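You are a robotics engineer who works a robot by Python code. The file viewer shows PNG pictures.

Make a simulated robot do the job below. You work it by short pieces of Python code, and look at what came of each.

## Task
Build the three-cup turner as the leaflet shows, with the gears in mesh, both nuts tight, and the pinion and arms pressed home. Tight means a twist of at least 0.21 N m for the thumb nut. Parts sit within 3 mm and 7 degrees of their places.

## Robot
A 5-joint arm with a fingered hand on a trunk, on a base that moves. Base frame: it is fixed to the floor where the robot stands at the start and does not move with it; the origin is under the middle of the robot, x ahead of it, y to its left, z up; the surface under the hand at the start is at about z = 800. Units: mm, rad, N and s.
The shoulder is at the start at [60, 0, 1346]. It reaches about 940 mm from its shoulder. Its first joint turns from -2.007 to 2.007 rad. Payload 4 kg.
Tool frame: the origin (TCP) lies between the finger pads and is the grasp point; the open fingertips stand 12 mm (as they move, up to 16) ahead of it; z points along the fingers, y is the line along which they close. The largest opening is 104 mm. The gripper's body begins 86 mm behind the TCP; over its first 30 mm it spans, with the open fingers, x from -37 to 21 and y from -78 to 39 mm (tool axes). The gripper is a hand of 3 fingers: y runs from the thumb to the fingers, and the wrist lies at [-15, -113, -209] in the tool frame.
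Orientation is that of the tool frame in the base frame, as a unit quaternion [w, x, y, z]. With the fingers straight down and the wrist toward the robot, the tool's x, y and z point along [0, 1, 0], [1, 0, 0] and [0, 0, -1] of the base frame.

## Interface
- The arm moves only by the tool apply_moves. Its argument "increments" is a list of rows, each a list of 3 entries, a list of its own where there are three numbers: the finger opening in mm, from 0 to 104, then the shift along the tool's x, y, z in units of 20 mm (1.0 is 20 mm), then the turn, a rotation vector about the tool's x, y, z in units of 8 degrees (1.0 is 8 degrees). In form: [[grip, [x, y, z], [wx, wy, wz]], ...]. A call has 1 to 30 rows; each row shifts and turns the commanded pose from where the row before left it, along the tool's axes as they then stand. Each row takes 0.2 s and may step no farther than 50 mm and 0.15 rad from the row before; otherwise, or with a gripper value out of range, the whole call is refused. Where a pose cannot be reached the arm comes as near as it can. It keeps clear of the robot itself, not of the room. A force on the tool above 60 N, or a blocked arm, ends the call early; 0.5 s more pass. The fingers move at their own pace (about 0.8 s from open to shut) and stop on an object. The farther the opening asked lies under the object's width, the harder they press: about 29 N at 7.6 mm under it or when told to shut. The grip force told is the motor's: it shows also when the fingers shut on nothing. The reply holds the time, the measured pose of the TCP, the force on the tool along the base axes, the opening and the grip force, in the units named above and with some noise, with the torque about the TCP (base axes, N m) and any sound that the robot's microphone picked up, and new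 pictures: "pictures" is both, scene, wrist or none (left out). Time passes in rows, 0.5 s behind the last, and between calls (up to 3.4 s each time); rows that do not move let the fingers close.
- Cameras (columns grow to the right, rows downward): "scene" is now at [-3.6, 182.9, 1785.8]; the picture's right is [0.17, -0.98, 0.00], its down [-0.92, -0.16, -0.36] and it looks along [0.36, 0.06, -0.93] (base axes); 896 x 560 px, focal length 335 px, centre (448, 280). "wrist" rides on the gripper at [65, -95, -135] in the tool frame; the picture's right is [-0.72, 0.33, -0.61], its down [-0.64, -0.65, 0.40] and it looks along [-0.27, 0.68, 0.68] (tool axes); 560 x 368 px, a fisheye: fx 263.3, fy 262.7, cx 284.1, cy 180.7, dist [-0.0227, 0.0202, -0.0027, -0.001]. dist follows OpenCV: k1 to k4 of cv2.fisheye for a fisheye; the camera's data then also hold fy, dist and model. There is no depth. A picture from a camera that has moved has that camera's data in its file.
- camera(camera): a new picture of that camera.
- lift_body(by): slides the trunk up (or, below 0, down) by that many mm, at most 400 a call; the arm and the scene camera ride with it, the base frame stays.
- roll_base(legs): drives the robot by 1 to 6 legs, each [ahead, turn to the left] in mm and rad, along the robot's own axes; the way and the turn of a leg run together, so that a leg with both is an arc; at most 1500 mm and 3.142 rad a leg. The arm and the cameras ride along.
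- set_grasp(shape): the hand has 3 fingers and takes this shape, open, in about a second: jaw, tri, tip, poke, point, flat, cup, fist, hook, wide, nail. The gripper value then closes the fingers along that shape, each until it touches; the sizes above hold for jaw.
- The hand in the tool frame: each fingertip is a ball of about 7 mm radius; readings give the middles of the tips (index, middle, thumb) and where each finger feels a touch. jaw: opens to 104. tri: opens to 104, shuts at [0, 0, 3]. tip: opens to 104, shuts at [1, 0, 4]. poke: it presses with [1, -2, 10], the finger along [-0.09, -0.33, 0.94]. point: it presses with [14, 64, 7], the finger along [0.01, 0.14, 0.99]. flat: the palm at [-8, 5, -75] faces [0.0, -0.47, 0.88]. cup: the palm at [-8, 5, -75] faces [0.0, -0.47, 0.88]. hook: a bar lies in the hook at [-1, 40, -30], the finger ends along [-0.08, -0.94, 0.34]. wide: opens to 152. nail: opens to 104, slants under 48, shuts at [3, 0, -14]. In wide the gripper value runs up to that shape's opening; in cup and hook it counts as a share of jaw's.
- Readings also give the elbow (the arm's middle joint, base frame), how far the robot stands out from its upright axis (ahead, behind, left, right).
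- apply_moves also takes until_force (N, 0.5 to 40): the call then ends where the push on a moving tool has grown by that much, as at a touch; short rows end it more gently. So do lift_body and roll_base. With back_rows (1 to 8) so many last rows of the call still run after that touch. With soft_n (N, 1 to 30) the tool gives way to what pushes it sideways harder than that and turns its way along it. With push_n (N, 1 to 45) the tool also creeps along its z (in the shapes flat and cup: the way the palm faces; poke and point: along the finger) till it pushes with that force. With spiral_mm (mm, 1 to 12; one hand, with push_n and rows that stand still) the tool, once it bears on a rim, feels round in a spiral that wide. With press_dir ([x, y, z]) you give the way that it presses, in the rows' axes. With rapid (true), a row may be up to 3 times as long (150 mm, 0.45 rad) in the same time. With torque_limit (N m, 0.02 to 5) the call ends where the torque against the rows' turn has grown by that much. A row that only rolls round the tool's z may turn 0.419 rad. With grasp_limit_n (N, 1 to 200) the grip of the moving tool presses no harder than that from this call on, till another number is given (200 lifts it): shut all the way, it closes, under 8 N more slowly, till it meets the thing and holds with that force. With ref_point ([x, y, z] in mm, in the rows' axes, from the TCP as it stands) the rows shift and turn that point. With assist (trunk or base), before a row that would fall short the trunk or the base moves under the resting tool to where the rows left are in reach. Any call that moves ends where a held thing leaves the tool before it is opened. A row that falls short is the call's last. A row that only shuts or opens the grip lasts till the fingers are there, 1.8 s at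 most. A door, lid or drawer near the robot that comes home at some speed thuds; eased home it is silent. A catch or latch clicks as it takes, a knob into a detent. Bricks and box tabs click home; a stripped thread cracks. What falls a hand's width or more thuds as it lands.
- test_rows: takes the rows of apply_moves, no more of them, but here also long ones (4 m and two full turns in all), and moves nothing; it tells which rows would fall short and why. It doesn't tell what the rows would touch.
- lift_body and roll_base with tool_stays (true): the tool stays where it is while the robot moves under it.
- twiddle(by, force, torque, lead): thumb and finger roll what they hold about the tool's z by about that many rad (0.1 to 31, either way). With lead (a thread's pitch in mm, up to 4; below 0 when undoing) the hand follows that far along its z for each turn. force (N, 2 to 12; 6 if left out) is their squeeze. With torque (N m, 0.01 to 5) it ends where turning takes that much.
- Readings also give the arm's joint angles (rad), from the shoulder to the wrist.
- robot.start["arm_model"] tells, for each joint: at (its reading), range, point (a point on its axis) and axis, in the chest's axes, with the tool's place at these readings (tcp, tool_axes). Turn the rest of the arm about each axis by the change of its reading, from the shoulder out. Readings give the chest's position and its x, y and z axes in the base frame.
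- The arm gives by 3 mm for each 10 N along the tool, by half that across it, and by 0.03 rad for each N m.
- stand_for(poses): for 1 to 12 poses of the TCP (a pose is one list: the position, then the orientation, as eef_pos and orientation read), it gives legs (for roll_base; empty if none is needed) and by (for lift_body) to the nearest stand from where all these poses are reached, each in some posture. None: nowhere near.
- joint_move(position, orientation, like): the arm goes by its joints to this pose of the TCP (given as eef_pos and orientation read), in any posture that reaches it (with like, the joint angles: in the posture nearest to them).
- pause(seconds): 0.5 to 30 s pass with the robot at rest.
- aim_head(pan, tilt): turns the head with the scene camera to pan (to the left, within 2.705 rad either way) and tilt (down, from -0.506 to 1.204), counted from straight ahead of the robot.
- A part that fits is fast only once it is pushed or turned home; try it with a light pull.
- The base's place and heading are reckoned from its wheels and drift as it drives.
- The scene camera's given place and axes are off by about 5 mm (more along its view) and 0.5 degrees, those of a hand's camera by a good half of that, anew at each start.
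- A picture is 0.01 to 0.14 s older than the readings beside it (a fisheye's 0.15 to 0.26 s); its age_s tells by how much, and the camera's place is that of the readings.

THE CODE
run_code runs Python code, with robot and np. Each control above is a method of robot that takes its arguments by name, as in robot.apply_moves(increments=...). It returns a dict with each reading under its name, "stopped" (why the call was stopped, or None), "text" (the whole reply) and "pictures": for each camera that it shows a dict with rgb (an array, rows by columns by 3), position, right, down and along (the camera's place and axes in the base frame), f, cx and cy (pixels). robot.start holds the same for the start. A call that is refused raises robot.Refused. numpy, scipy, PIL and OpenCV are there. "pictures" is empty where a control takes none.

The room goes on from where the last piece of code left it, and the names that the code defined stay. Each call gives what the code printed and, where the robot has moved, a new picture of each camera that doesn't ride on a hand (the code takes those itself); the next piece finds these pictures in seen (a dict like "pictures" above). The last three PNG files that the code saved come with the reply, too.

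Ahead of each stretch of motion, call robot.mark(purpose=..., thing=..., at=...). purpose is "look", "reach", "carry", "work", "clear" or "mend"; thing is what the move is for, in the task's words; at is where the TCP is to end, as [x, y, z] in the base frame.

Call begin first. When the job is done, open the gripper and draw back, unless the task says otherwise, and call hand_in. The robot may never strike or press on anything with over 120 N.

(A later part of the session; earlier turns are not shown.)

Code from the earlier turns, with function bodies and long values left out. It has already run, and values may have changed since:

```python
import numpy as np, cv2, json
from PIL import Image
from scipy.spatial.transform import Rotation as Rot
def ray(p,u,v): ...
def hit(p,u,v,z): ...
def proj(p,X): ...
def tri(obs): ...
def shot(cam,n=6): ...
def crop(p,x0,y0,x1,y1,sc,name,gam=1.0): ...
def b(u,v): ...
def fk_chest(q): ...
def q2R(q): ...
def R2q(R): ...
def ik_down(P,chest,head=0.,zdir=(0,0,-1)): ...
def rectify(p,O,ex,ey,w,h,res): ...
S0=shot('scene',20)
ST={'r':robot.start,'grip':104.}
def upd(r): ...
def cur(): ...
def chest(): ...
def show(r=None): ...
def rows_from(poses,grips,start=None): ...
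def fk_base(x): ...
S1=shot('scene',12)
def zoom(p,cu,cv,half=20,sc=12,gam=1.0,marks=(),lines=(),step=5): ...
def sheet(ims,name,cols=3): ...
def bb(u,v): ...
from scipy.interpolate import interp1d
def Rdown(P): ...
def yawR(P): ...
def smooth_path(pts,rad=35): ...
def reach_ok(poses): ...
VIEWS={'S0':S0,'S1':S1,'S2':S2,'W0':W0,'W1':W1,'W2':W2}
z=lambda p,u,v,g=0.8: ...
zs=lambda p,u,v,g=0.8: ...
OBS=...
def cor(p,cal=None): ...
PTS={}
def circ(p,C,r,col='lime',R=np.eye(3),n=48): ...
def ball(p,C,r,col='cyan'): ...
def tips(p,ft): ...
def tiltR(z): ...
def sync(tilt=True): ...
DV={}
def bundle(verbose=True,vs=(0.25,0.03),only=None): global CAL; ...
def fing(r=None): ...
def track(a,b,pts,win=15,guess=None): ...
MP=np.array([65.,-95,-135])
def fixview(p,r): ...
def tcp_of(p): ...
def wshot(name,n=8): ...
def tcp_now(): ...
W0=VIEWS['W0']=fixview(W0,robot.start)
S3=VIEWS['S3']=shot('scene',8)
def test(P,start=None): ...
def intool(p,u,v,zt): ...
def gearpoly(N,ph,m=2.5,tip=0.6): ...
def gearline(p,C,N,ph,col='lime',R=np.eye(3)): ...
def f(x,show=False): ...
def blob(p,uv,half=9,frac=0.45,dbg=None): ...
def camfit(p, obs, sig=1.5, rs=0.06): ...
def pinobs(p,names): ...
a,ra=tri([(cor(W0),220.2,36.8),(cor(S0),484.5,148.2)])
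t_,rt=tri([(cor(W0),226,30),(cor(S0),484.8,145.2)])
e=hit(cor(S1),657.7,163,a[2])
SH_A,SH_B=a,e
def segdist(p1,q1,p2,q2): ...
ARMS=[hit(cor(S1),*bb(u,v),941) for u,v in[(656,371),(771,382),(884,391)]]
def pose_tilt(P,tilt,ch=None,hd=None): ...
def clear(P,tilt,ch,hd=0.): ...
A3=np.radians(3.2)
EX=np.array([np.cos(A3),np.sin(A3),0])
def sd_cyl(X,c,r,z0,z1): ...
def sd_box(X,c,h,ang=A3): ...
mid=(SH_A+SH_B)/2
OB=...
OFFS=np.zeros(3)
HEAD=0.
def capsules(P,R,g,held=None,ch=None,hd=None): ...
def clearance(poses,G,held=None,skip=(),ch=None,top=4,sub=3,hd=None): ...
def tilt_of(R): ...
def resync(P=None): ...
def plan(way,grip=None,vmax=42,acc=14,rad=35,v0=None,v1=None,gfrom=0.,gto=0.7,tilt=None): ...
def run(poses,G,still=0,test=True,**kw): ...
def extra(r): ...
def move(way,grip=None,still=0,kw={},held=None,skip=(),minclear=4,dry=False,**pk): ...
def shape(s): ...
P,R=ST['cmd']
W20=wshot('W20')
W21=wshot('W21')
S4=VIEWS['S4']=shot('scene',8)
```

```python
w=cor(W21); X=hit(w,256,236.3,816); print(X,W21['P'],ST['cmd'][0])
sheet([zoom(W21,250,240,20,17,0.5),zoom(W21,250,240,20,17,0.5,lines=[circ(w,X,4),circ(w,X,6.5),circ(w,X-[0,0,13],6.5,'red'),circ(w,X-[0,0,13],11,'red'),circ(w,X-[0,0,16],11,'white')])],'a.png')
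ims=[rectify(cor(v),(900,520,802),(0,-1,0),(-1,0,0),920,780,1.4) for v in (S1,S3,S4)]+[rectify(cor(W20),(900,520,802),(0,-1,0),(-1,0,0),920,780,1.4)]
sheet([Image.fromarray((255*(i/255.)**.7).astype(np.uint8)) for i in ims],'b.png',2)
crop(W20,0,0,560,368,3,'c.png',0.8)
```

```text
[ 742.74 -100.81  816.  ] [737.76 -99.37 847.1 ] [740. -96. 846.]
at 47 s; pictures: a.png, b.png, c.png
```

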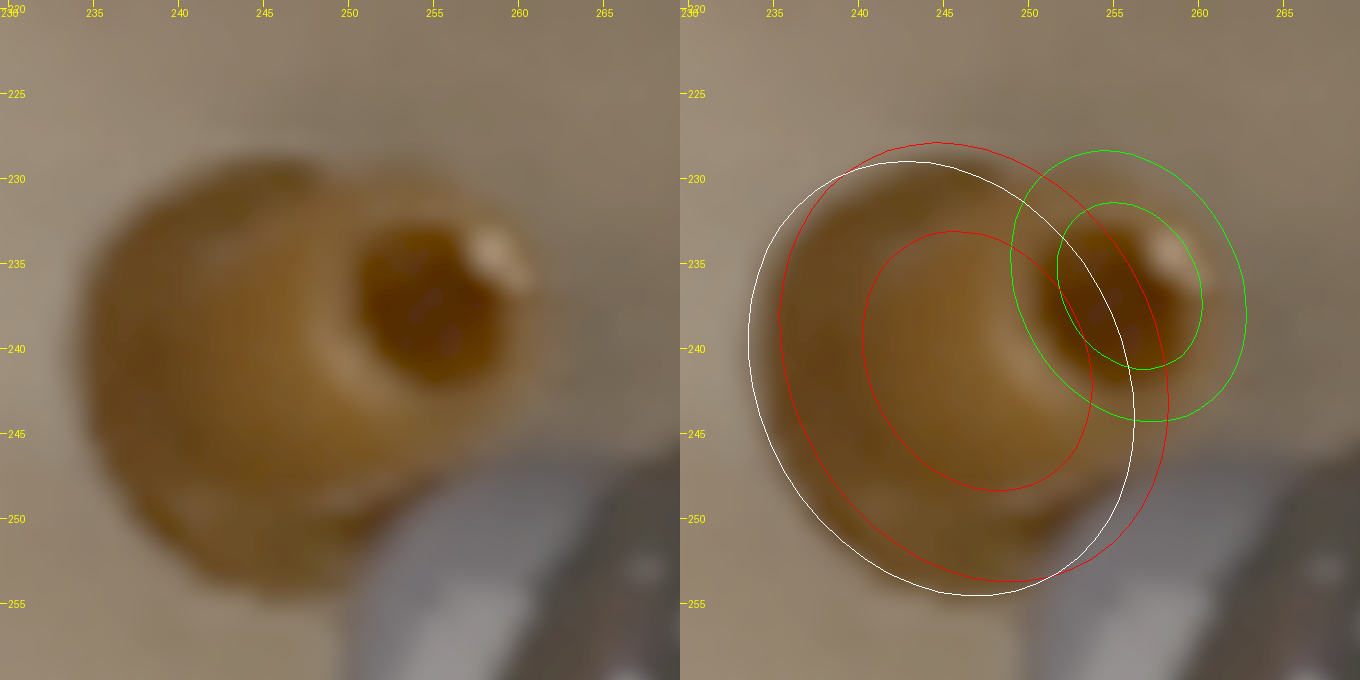

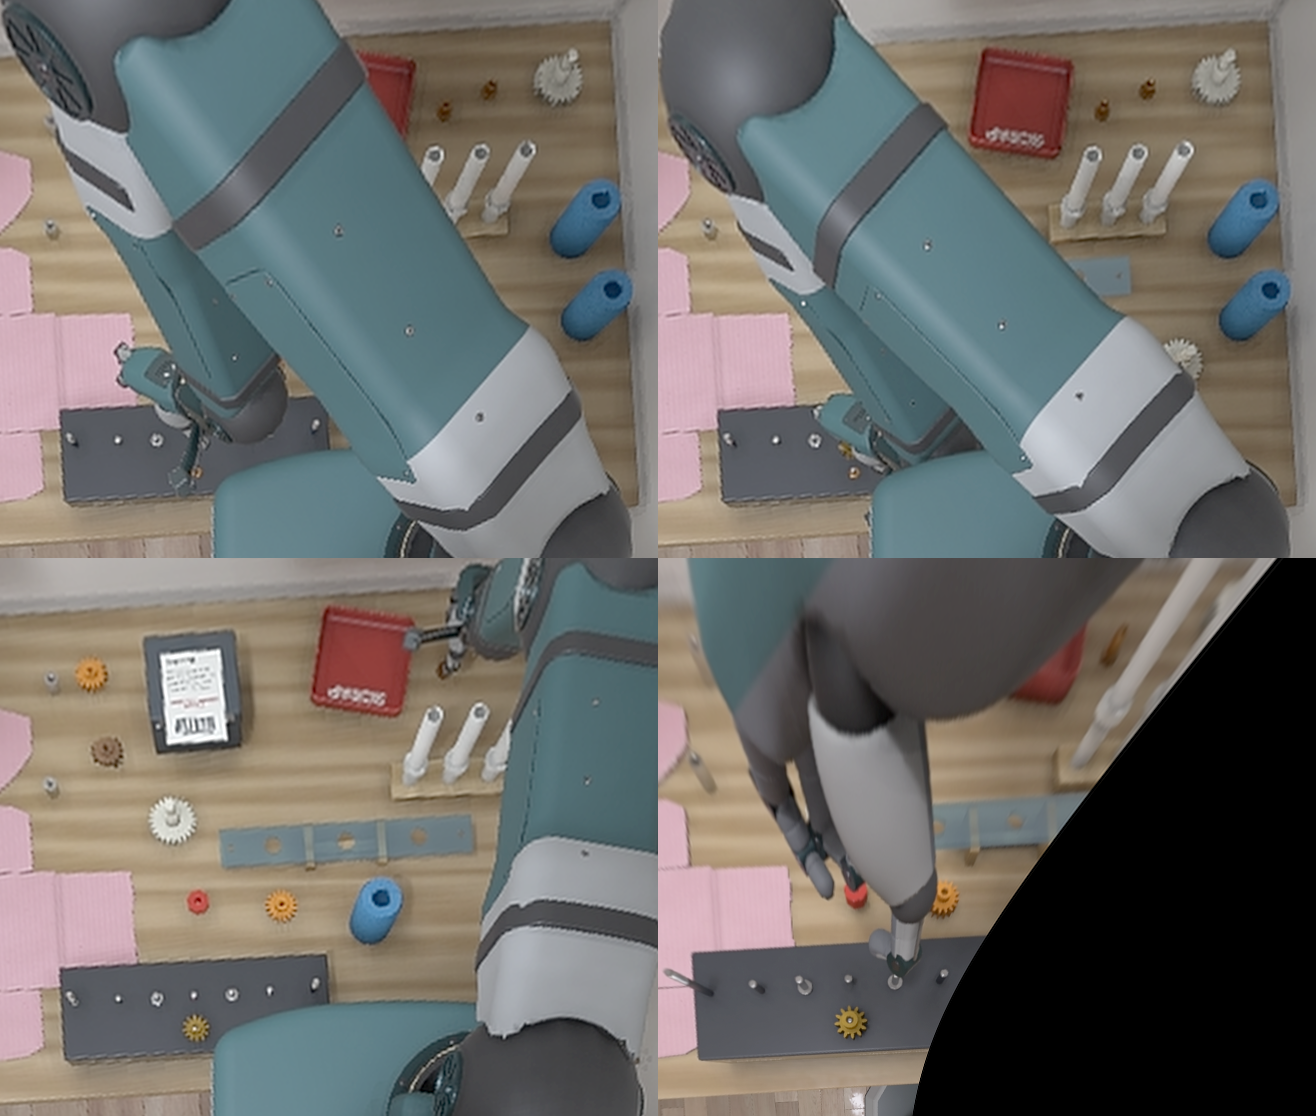

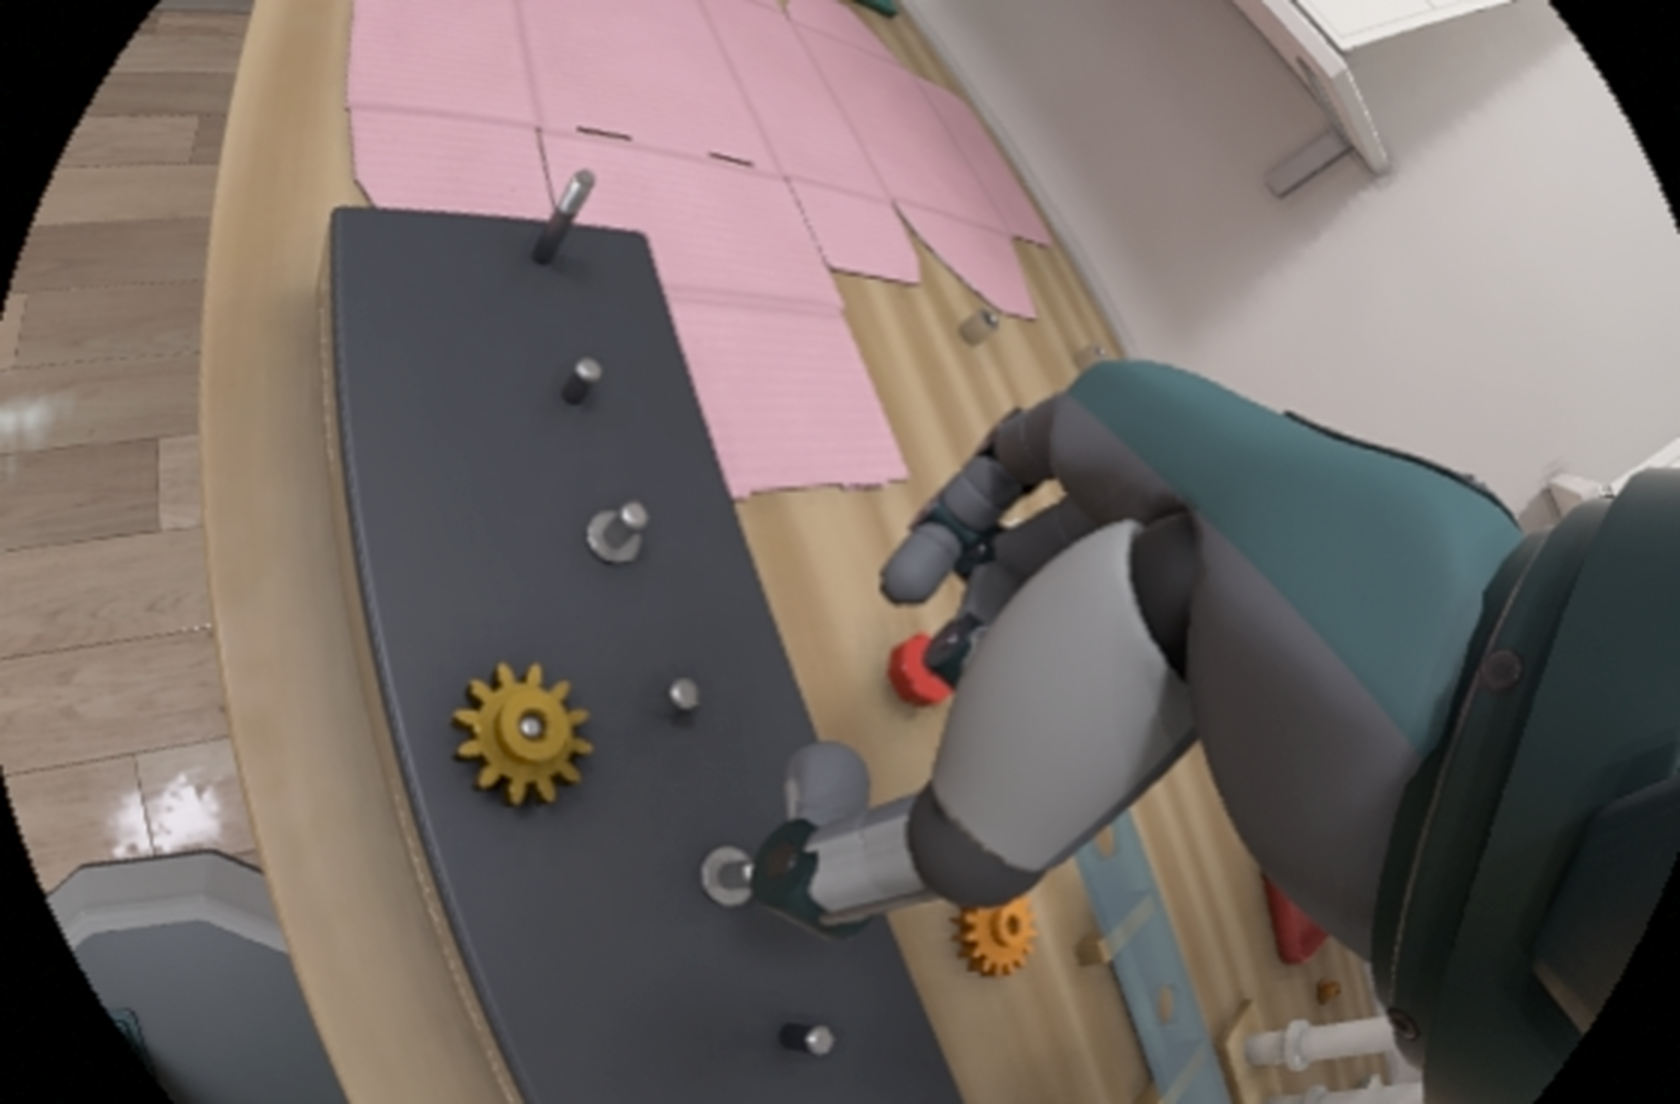

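```python
def aim(view,X,intool_pt,tilt=None):
    # commanded TCP position that brings the tool point onto X (X as seen in that view)
    P,R=tcp_of(view); Pc=ST['cmd'][0]; R1=pose_tilt(np.array(X)+(Pc-P),ST['tilt'] if tilt is None else tilt)
    return Pc+(np.array(X,float)-R1@np.array(intool_pt,float)-P)
X=hit(cor(W21),255.3,236.9,815); print(X)
T=aim(W21,[X[0],X[1],810.3],(-0.4,1.5,3.6)); print(T)
r=move([(T[0],T[1],T[2]+16),T],grip=23,vmax=12,acc=6,still=1,skip=('b1',),rad=10); fing()
W22=wshot('W22'); sheet([zoom(W22,280,225,35,14,0.5)],'a.png')
```

```text
[ 742.55 -100.88  815.  ]
[743.19 -96.84 812.71]
clear: [('shelf', (19, 'fore', [740.0, -96.0, 845.0])), ('arm2', (22, 'roll', [743.0, -97.0, 813.0])), ('arm1', (36, 'roll', [743.0, -97.0, 813.0])), ('b2', (40, 'mid', [743.0, -97.0, 813.0]))]
t 48.2 stop None | pos [742.3, -100.0, 813.4] z [0.05, -0.01, -0.999] yaw -9.5 | F [0.3, 0.0, -0.1] T [0.01, -0.03, 0.02] | open 21.6 gf 0.2 | chest [-0.3, 1.5, 1363.5]
tips [[9.6, 19.5, 4.3], [-8.9, 17.3, 3.6], [0.2, -17.8, 2.4]] touch None meanF None
at 48 s; pictures: scene, a.png
```

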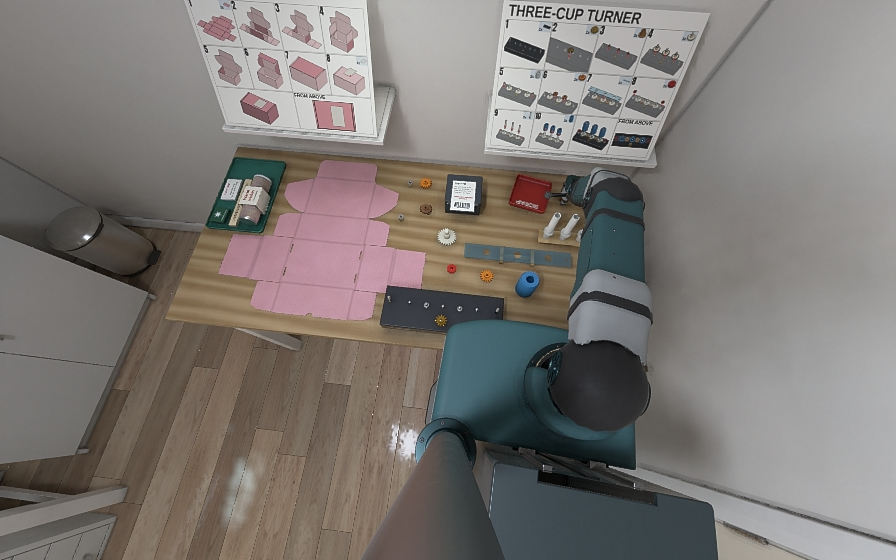

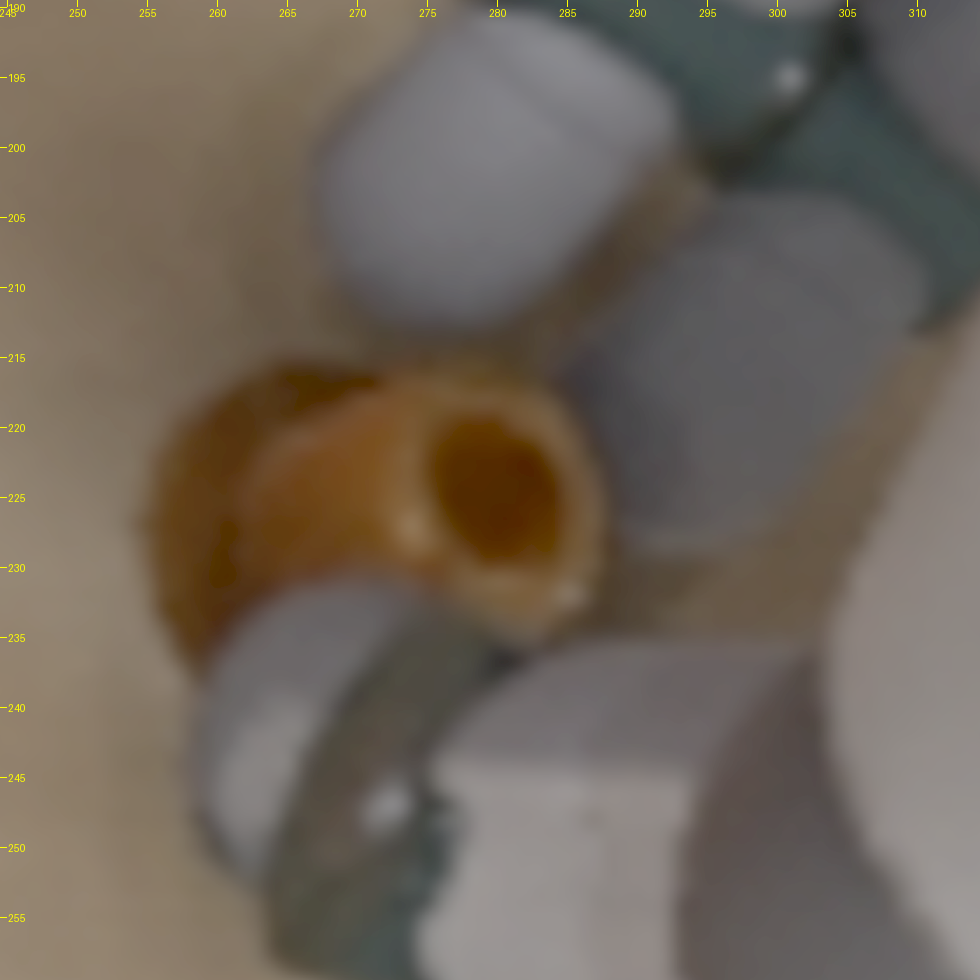

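```python
X=hit(cor(W22),280.2,225.3,815); P,R=tcp_of(W22); print(X,R.T@(X-P), tri([(cor(W21),255.3,236.9),(cor(W22),280.2,225.3)]))
r=run([ST['cmd']],[0.],still=1,grasp_limit_n=5); fing()
W23=wshot('W23')
robot.mark(purpose='carry',thing='bushing',at=[272.6,245,862])
P,R=ST['cmd']
r=run([(P+[-.2*k,0,k],R) for k in(4,12,20)],[0.]*3,still=1); fing()
W24=wshot('W24'); sheet([zoom(W23,280,225,30,12,0.5),zoom(W24,280,225,30,12,0.5)],'a.png')
```

```text
[744.46 -99.68 815.  ] [ 0.45  2.17 -1.44] (array([741.45, -98.49, 818.06]), [array([-0.6, -1.3]), array([0.7, 1.5])])
t 49.5 stop None | pos [742.3, -100.1, 813.7] z [0.05, -0.01, -0.999] yaw -9.5 | F [-0.5, -0.8, 0.3] T [-0.04, 0.03, 0.0] | open 6.0 gf 5.3 | chest [-0.3, 1.5, 1363.5]
tips [[9.1, 8.6, 5.4], [-8.1, 11.2, 4.2], [0.2, -11.3, 2.8]] touch [[4.2, 6.1, 5.0], [-4.0, 7.8, 12.2], [0.3, -7.5, 3.1]] meanF [0.09, -0.16, 0.26]
t 50.5 stop None | pos [737.4, -100.6, 834.4] z [0.05, -0.013, -0.999] yaw -9.5 | F [0.3, 0.9, 0.7] T [0.01, 0.02, 0.01] | open 5.2 gf 5.0 | chest [-0.2, 1.5, 1363.5]
tips [[9.1, 8.6, 5.4], [-7.4, 9.1, 3.8], [0.2, -11.3, 2.8]] touch [[5.0, 6.3, 4.1], [-3.8, 6.0, 4.4], [0.8, -6.3, 2.9]] meanF None
at 51 s; pictures: scene, a.png
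```

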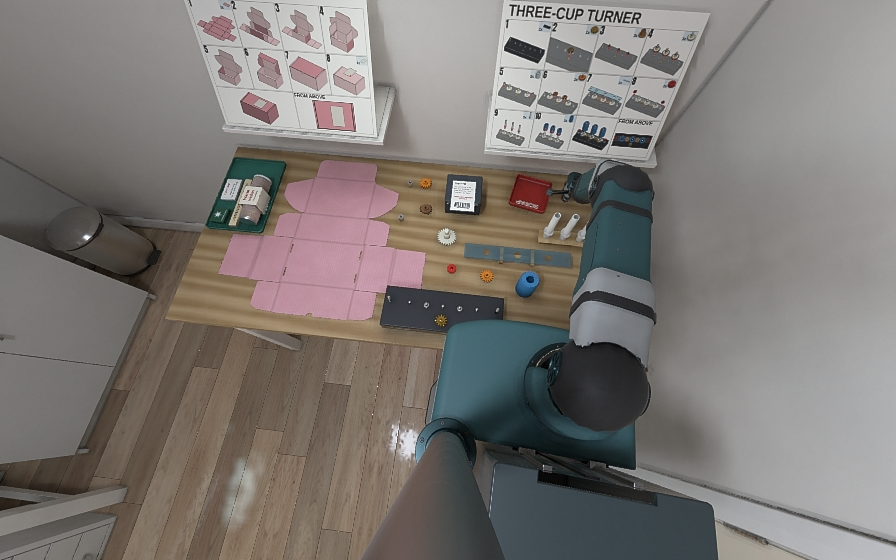

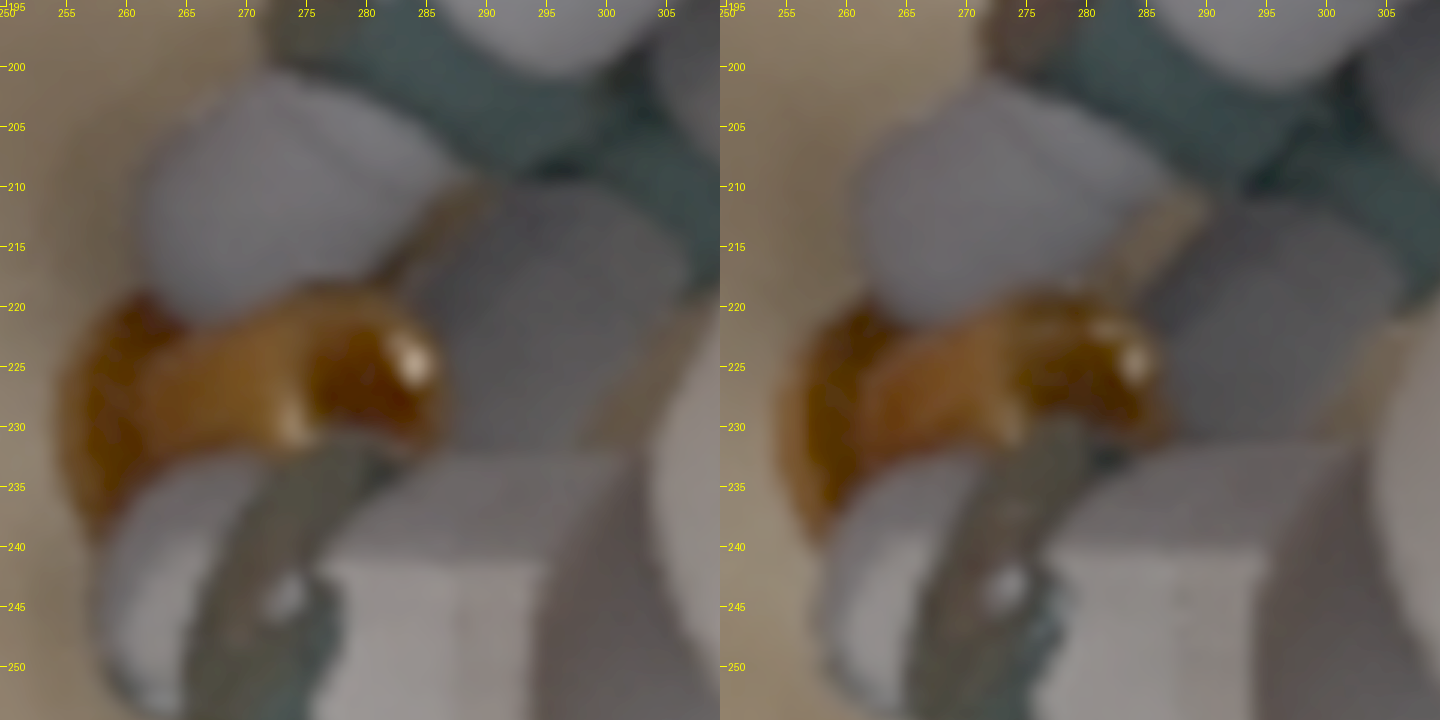

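```python
del OB['b1']
HB=((0,0,10),(0,0,10),10)
r=move([(733,-92,848),(700,0,874),(560,90,908),(330,222,905),(274,247,893)],held=HB,still=1); fing()
W25=wshot('W25')
for v in('W1','W14','W15','W16','W20','W25'):
    for n in('P1','I1','P2','I2','P3','M'):
        if v in('W1','W14','W15') and v not in OBS[n]: continue
        if (v,n) in[('W16','P2'),('W16','I2'),('W16','M'),('W20','I2'),('W20','M'),('W25','M'),('W25','I2')]: continue
        b_=blob(VIEWS[v],OBS[n].get(v,proj(cor(VIEWS[v]),PTS[n])))
        if b_ is not None: OBS[n][v]=tuple(b_[0]); print(v,n,b_[0],round(b_[1],1))
sheet([zoom(W25,255,215,60,11,0.6,marks=[OBS[n]['W25'] for n in('P1','I1','P2','P3') if 'W25' in OBS[n]])],'a.png')
```

```text
clear: [('pins', (10, 'held', [276.0, 246.0, 893.0])), ('pinion', (23, 'held', [274.0, 247.0, 893.0])), ('shelf', (24, 'fore', [736.0, -94.0, 841.0])), ('base', (26, 'held', [276.0, 246.0, 893.0]))]
t 54.8 stop None | pos [273.7, 246.7, 893.9] z [0.033, 0.04, -0.999] yaw 46.2 | F [0.2, -0.7, -0.8] T [-0.01, 0.01, -0.01] | open 6.6 gf 4.8 | chest [-0.4, 1.7, 1363.5]
tips [[8.5, 8.9, 4.3], [-7.4, 9.1, 3.8], [-0.2, -10.8, 2.8]] touch [[6.3, 5.6, 3.7], [-4.1, 5.9, 3.8], [0.5, -6.1, 2.4]] meanF None
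W1 P1 [196.42 184.76] 6.8
W1 I1 [206.21 231.55] 7.2
W1 P2 [216.97 281.86] 7.3
W1 I2 [232.01 331.49] 7.3
W1 M [173.8  290.39] 5.9
W14 P1 [246.48 129.89] 6.9
W14 I1 [260.72 175.71] 7.5
W14 P3 [306.9  342.39] 7.8
W14 M [229.32 237.53] 6.6
W15 P1 [276.87 128.88] 6.5
W15 I1 [291.91 174.16] 7.0
W15 P3 [333.26 342.27] 7.5
W15 M [263.02 233.65] 7.4
W16 P1 [290.01 118.33] 6.7
W16 I1 [306.4  164.71] 6.9
W16 P3 [352.25 342.75] 7.8
W20 P1 [195.61 122.62] 7.3
W20 I1 [210.74 171.15] 8.1
W20 P2 [227.54 230.63] 8.9
W20 P3 [272.77 346.29] 8.5
W25 P1 [220.24 132.96] 7.3
W25 I1 [236.59 182.74] 8.5
W25 P2 [252.74 243.42] 9.3
W25 P3 [295.31 361.2 ] 8.5
at 55 s; pictures: scene, a.png
```

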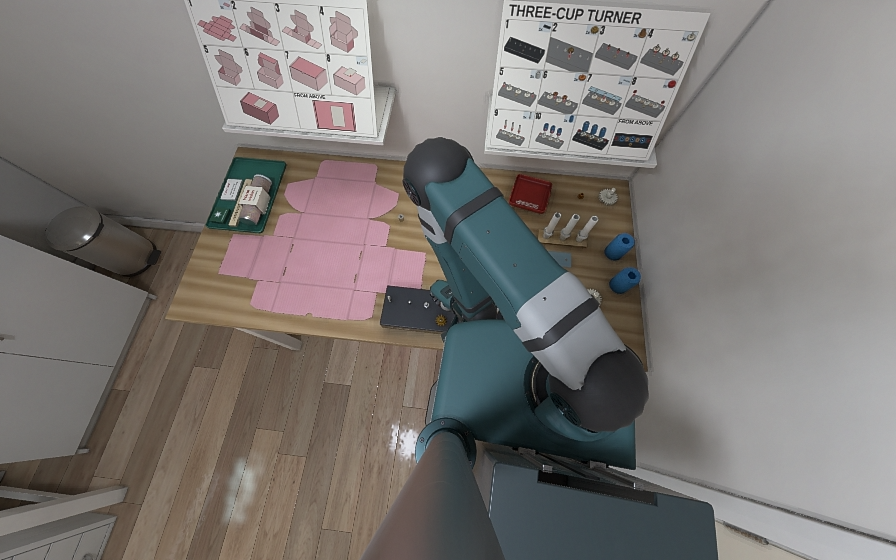

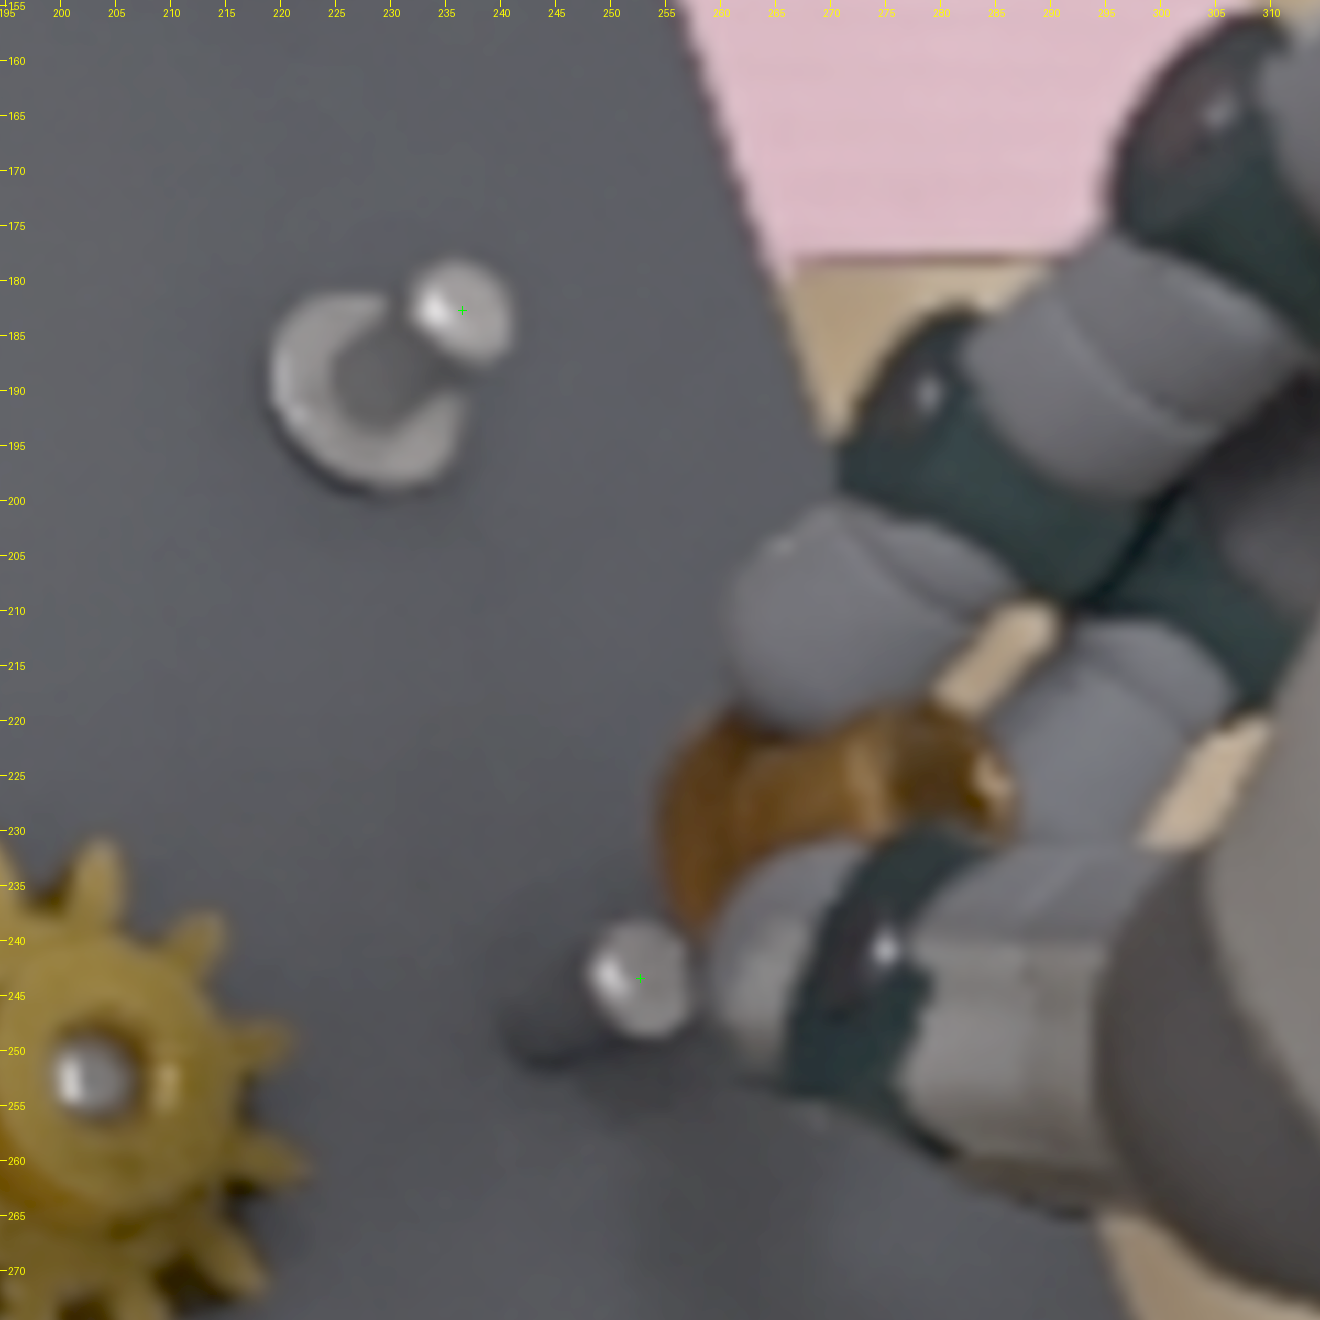

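```python
OBS['bush1']['W21']=(255.3,236.9); OBS['bush1']['W22']=(280.2,225.3)
bundle(vs=(0.9,0.08),only=['SL','P1','I1','P2','I2','P3','M','SLf','P1f','I1c','Mc','bush1','bush2','wtop','pinion','or1'])
print({k:v.round(1).tolist() for k,v in DV.items()})
def toolcam(p):
    w=dict(cor(p)); P,R=tcp_of(p); w['position']=R.T@(w['position']-P)
    for k in('right','down','along'): w[k]=R.T@w[k]
    return w
def bushlines(w,top,ax,H=15):
    ax=np.array(ax,float)/np.linalg.norm(ax); a=np.cross(ax,[1,0,0.01]); a/=np.linalg.norm(a); Rb=np.c_[a,np.cross(ax,a),ax]
    return [circ(w,top,4,R=Rb),circ(w,top,6.2,R=Rb),circ(w,top+ax*(H-2),6.2,'red',Rb),circ(w,top+ax*(H-2),10.5,'red',Rb),circ(w,top+ax*H,10.5,'white',Rb)]
dn=lambda p: p['R'].T@np.array([0,0,-1.])
top22=intool(W22,280.2,225.3,-1.5); top25=intool(W25,279.6,226.8,-1.5); print(top22,top25,dn(W25))
sheet([zoom(W22,272,228,22,15,0.5,lines=bushlines(toolcam(W22),top22,dn(W22))),zoom(W25,272,228,22,15,0.6,lines=bushlines(toolcam(W25),top25,dn(W25)))],'a.png')
```

```text
cal [-2.52  1.25 -1.89 -0.07  0.37 -0.21  5.74  1.94 -7.11 -0.07 -0.15  0.23] 
 sd [0.56 0.61 1.74 0.18 0.15 0.15 3.71 3.67 2.75 0.2  0.21 0.15] cost 52.4 dof 122
pinion [599.06 107.51 819.7 ] [1.8 0.7 1.8] {'W2': [0.4, -0.0], 'W0': [-0.3, 0.1], 'W1': [0.1, -0.0], 'S0': [-0.3, 0.3], 'W3': [-0.1, 0.0]}
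wtop [531.33 278.34 847.73] [1.8 0.8 1.6] {'W2': [-0.1, 0.0], 'W0': [-0.1, 0.5], 'S2': [0.1, -0.1], 'W3': [0.1, -0.2]}
or1 [411.86 127.06 816.95] [1.6 0.5 1.9] {'W1': [-0.2, 0.4], 'W0': [-0.1, -0.3], 'S0': [0.2, -0.2], 'W14': [-0.1, -0.0]}
bush1 [741.76 -98.83 817.49] [1.9 1.5 2.2] {'W2': [0.0, -0.1], 'W0': [0.0, 0.0], 'S1': [0.0, 0.2], 'W21': [-0.0, -0.1], 'W22': [0.0, 0.1]}
bush2 [ 771.77 -162.31  817.6 ] [2.4 2.2 2.5] {'W2': [0.0, -0.1], 'S1': [0.1, 0.2]}
SL [265.74 403.93 884.71] [1.8 1.5 1.9] {'W1': [0.2, 0.2], 'S0': [-0.2, 0.6], 'W14': [0.2, -0.0], 'W15': [-0.2, -0.1]}
P1 [268.59 345.12 860.77] [1.7 1.1 1.9] {'W1': [0.2, 0.0], 'S0': [0.1, 0.2], 'W14': [-0.1, -0.0], 'W15': [0.1, 0.0], 'W16': [-0.2, -0.2], 'W20': [-0.0, -0.1], 'W25': [0.1, 0.2]}
I1 [271.18 294.99 863.94] [1.6 0.8 1.8] {'W1': [0.1, -0.2], 'S0': [0.1, 0.2], 'W14': [-0.0, -0.1], 'W15': [-0.2, 0.2], 'W16': [0.4, 0.2], 'W20': [-0.0, 0.0], 'W25': [-0.2, -0.1]}
P2 [274.7  245.04 859.77] [1.7 0.7 2.2] {'W1': [-0.2, 0.1], 'S0': [-0.0, -0.3], 'W20': [0.1, -0.0], 'W25': [-0.0, -0.1]}
I2 [274.65 195.7  868.87] [2.1 0.9 3.9] {'W1': [-0.0, 0.0], 'S0': [-0.0, -0.1]}
M [229.55 242.6  863.14] [1.4 0.7 1.9] {'W1': [-0.1, -0.1], 'S0': [0.1, 0.0], 'W14': [0.2, -0.1], 'W15': [-0.1, 0.1]}
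P3 [279.17 144.58 861.28] [1.5 0.7 1.8] {'W14': [0.2, -0.2], 'S0': [0.1, 0.1], 'W15': [-0.0, 0.1], 'W16': [-0.1, 0.0], 'W20': [-0.2, 0.1], 'W25': [0.1, 0.0]}
SLf [264.45 401.69 849.26] [2.  1.8 2.5] {'W14': [0.0, 0.0], 'W1': [-0.0, -0.0]}
P1f [268.1  344.39 849.29] [1.8 1.3 2.3] {'W14': [0.1, 0.1], 'W1': [-0.1, -0.1]}
I1c [271.18 295.23 850.05] [1.7 0.9 2. ] {'W14': [-0.1, 0.2], 'W1': [0.1, 0.1], 'W15': [0.0, -0.3]}
Mc [229.83 242.74 848.24] [1.5 0.7 2. ] {'W14': [-0.1, 0.2], 'W1': [-0.1, -0.2], 'W15': [0.2, -0.0]}
tips [[-0.2, 0.3], [-0.3, -0.0], [0.4, 0.3], [0.1, -0.5]]
{'W0': [-0.3, -0.7, -0.1, -0.0, 0.0, -0.0], 'W1': [2.4, 0.7, 1.4, -0.1, 0.2, 0.1], 'W2': [-1.4, -0.0, -0.7, 0.2, -0.1, -0.2], 'W3': [1.2, -0.2, 0.8, -0.0, 0.0, 0.1], 'W14': [1.0, -0.2, 0.3, 0.0, -0.0, -0.1], 'W15': [-1.4, -0.1, -0.9, 0.0, -0.0, -0.0], 'W16': [0.2, 0.0, -0.3, 0.0, 0.0, 0.0], 'W20': [-2.6, 0.0, -0.7, -0.0, -0.0, 0.0], 'W21': [-0.4, -0.8, 0.1, 0.0, -0.0, 0.0], 'W22': [0.4, 0.9, -0.1, -0.0, 0.0, -0.0], 'W25': [-0.1, 0.4, 0.1, -0.0, -0.0, -0.0]}
[ 0.49  2.11 -1.5 ] [ 0.45  0.8  -1.5 ] [-0.   -0.05  1.  ]
at 55 s; pictures: a.png
```

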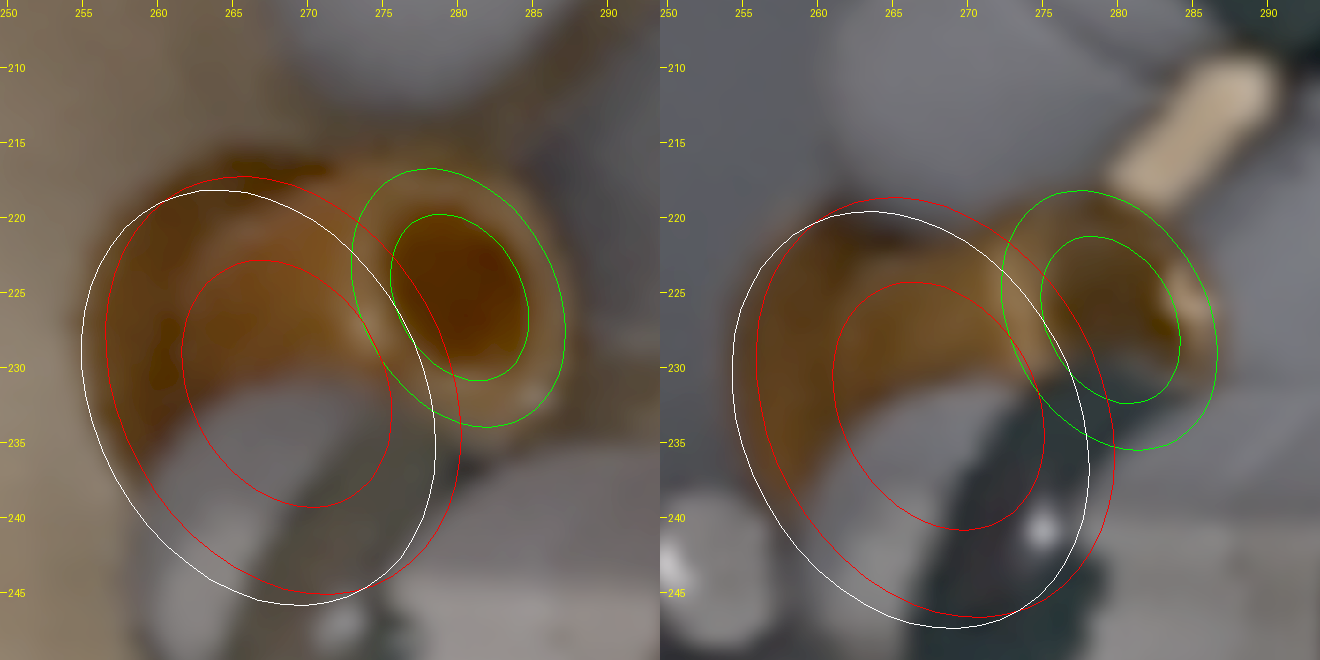

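```python
PN=['P1','I1','P2','P3']
w,dx=camfit(W25,pinobs(W25,PN)); print(W25['P']+dx[:3])
r=upd(robot.pause(seconds=0.5)); show()
W26=wshot('W26'); w,dx=camfit(W26,pinobs(W26,PN)); print(W26['P']+dx[:3],ST['cmd'][0])
```

```text
P1 [220.24 132.96] 7.3; I1 [236.59 182.74] 8.5; P2 [252.75 243.42] 9.3; P3 [295.31 361.2 ] 8.5; cam shift [ 0.04 -0.31 -0.35 -0.03 -0.    0.01] res px [ 0.1  0.2 -0.2 -0.1 -0.  -0.1  0.2  0. ]
[273.74 246.35 893.49]
t 55.3 stop None | pos [273.8, 246.8, 893.7] z [0.033, 0.04, -0.999] yaw 46.2 | F [-0.2, 1.0, 0.7] T [-0.01, 0.01, -0.05] | open 6.6 gf 4.9 | chest [-0.4, 1.7, 1363.5]
P1 [220.68 133.06] 7.3; I1 [236.71 182.59] 8.0; P2 [253.03 243.44] 9.0; P3 [295.83 361.18] 8.8; cam shift [-0.23 -0.36 -0.35 -0.01  0.    0.01] res px [-0.1  0.1 -0.   0.   0.  -0.1  0.   0. ]
[273.57 246.39 893.28] [274. 247. 893.]
at 55 s; pictures: scene
```

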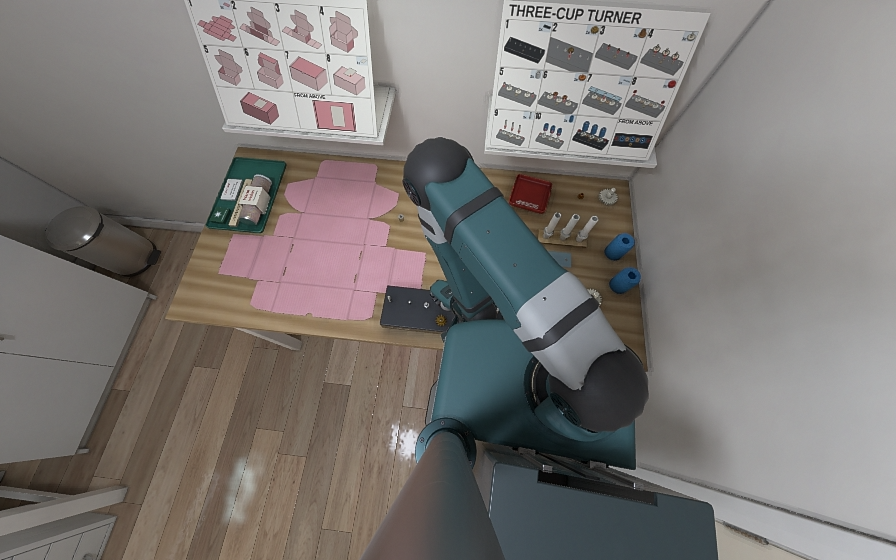

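```python
PTS['P2']=np.array([274.0,244.9,860.7])
def insert(view,dx,tool_pt,target,zend,force=3,zalign=6,step=3.5,grip=None,still=1,**kw):
    P,R=tcp_of(view); b_=P+dx[:3]+R@np.array(tool_pt); d=np.array(target)-b_; print('bore',b_,'delta',d)
    Pc=ST['cmd'][0]; dz=zend-b_[2]; za=min(d[2]+zalign,-1); n=int(np.ceil(abs(dz)/step)); Ps=[]
    for k in np.arange(1,n+1)/n*dz:
        t=min(1,k/za); Ps.append(Pc+[d[0]*t,d[1]*t,k])
    g=ST['grip'] if grip is None else grip
    return run([(P_,pose_tilt(P_,ST['tilt'])) for P_ in Ps],[g]*n,still=still,until_force=force,**kw)
BT=np.array([0.45,0.05,13.5])
r=insert(W26,dx,BT,PTS['P2'],845.5); fing()
W27=wshot('W27'); w,dx=camfit(W27,pinobs(W27,['P1','I1'])); print(W27['P']+dx[:3]+W27['R']@BT)
sheet([zoom(W27,270,222,40,14,0.6,marks=[proj(w,PTS['P2'])])],'a.png')
```

```text
bore [273.73 247.27 879.8 ] delta [  0.27  -2.37 -19.1 ]
t 58.1 stop stopped in row 11: the force on the tool changed by as much as was asked; the commanded pose now lies on the row's line, as far along as the tool got | pos [273.6, 244.3, 860.3] z [0.036, 0.04, -0.999] yaw 45.7 | F [-1.1, -0.5, 1.1] T [0.0, -0.04, 0.01] | open 5.1 gf 5.3 | chest [-0.5, 1.6, 1363.4]
   >> stopped in row 11: the force on the tool changed by as much as was asked; the commanded pose now lies on the row's line, as far along as the tool got
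tips [[8.5, 8.9, 4.3], [-7.4, 9.9, 3.3], [1.5, -11.5, 3.1]] touch [[6.4, 5.8, 4.8], [-5.2, 6.1, 5.6], [1.9, -6.1, 3.1]] meanF None
P1 [238.15 107.7 ] 7.4; I1 [258.1  159.28] 8.5; cam shift [ 0.34 -0.8  -0.04 -0.   -0.   -0.  ] res px [-0.  0.  0.  0.]
[274.13 244.33 846.89]
at 58 s; pictures: scene, a.png
```

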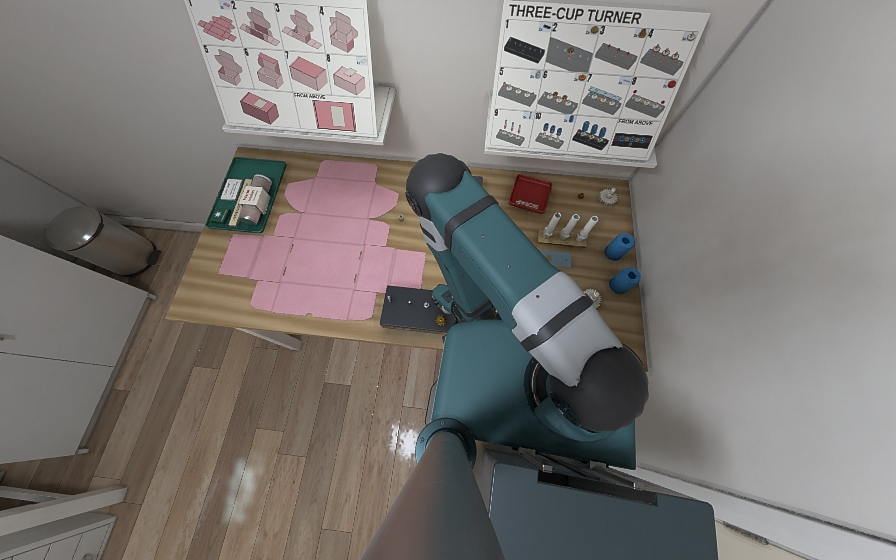

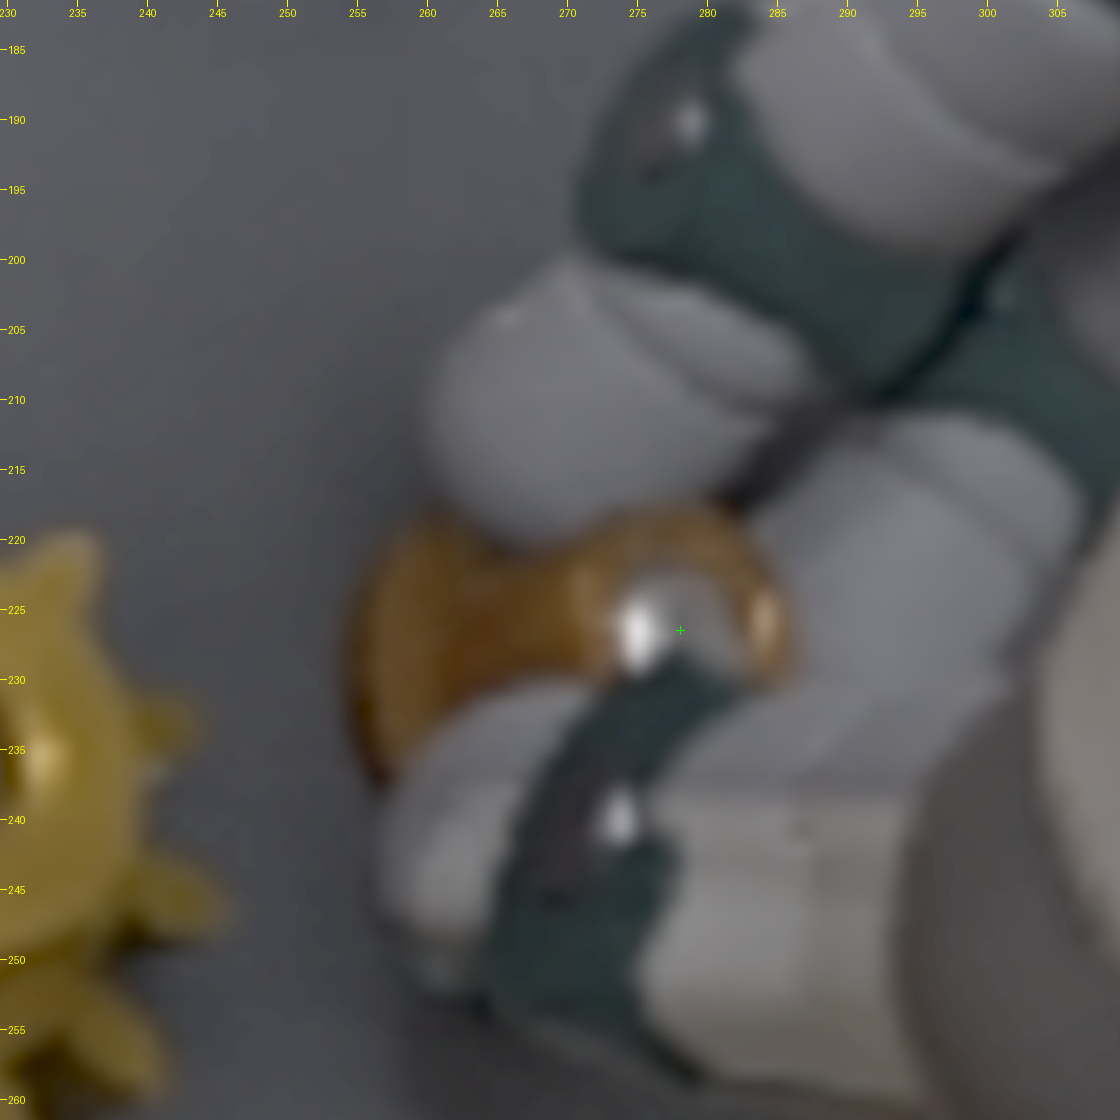

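```python
robot.mark(purpose='clear',thing='bushing',at=[276,244,890])
r=run([ST['cmd']],[24.])
robot.mark(purpose='reach',thing='bushing',at=[772,-162,814])
way=[(274,244.5,890),(330,222,905),(560,90,905),(700,0,868,4),(745,-90,845,6),(768,-158,843,7)]
move(way,grip=30,dry=True,skip=('base','pins','pinion'),rad=30)
r=move(way,grip=30,skip=('base','pins','pinion'),rad=30,still=1,minclear=10); fing()
W28=wshot('W28'); crop(W28,0,0,560,368,2,'b.png',0.6); sheet([zoom(W28,255,235,25,17,0.5)],'a.png')
```

```text
t 59.2 stop None | pos [273.7, 244.4, 860.1] z [0.036, 0.04, -0.999] yaw 45.7 | F [-0.6, 0.7, -0.2] T [-0.03, -0.02, 0.01] | open 24.1 gf 0.1 | chest [-0.4, 1.7, 1363.5]
clear: [('shelf', (18, 'fore', [767.0, -156.0, 843.0])), ('b2', (19, 'mid', [767.0, -154.0, 843.0])), ('arm1', (29, 'roll', [721.0, -41.0, 858.0])), ('tray', (30, 'thumb', [721.0, -41.0, 858.0]))]
20 rows; every row is in reach
clear: [('shelf', (18, 'fore', [767.0, -156.0, 843.0])), ('b2', (19, 'mid', [767.0, -154.0, 843.0])), ('arm1', (29, 'roll', [721.0, -41.0, 858.0])), ('tray', (30, 'thumb', [721.0, -41.0, 858.0]))]
t 63.8 stop None | pos [767.6, -159.6, 841.0] z [0.118, -0.025, -0.993] yaw -14.1 | F [-0.1, -0.1, 0.1] T [0.0, 0.0, -0.03] | open 28.2 gf 0.1 | chest [-0.3, 1.4, 1363.5]
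tips [[9.2, 20.4, 4.1], [-8.9, 21.9, 4.5], [0.5, -22.6, 2.5]] touch None meanF None
at 64 s; pictures: scene, b.png, a.png
```

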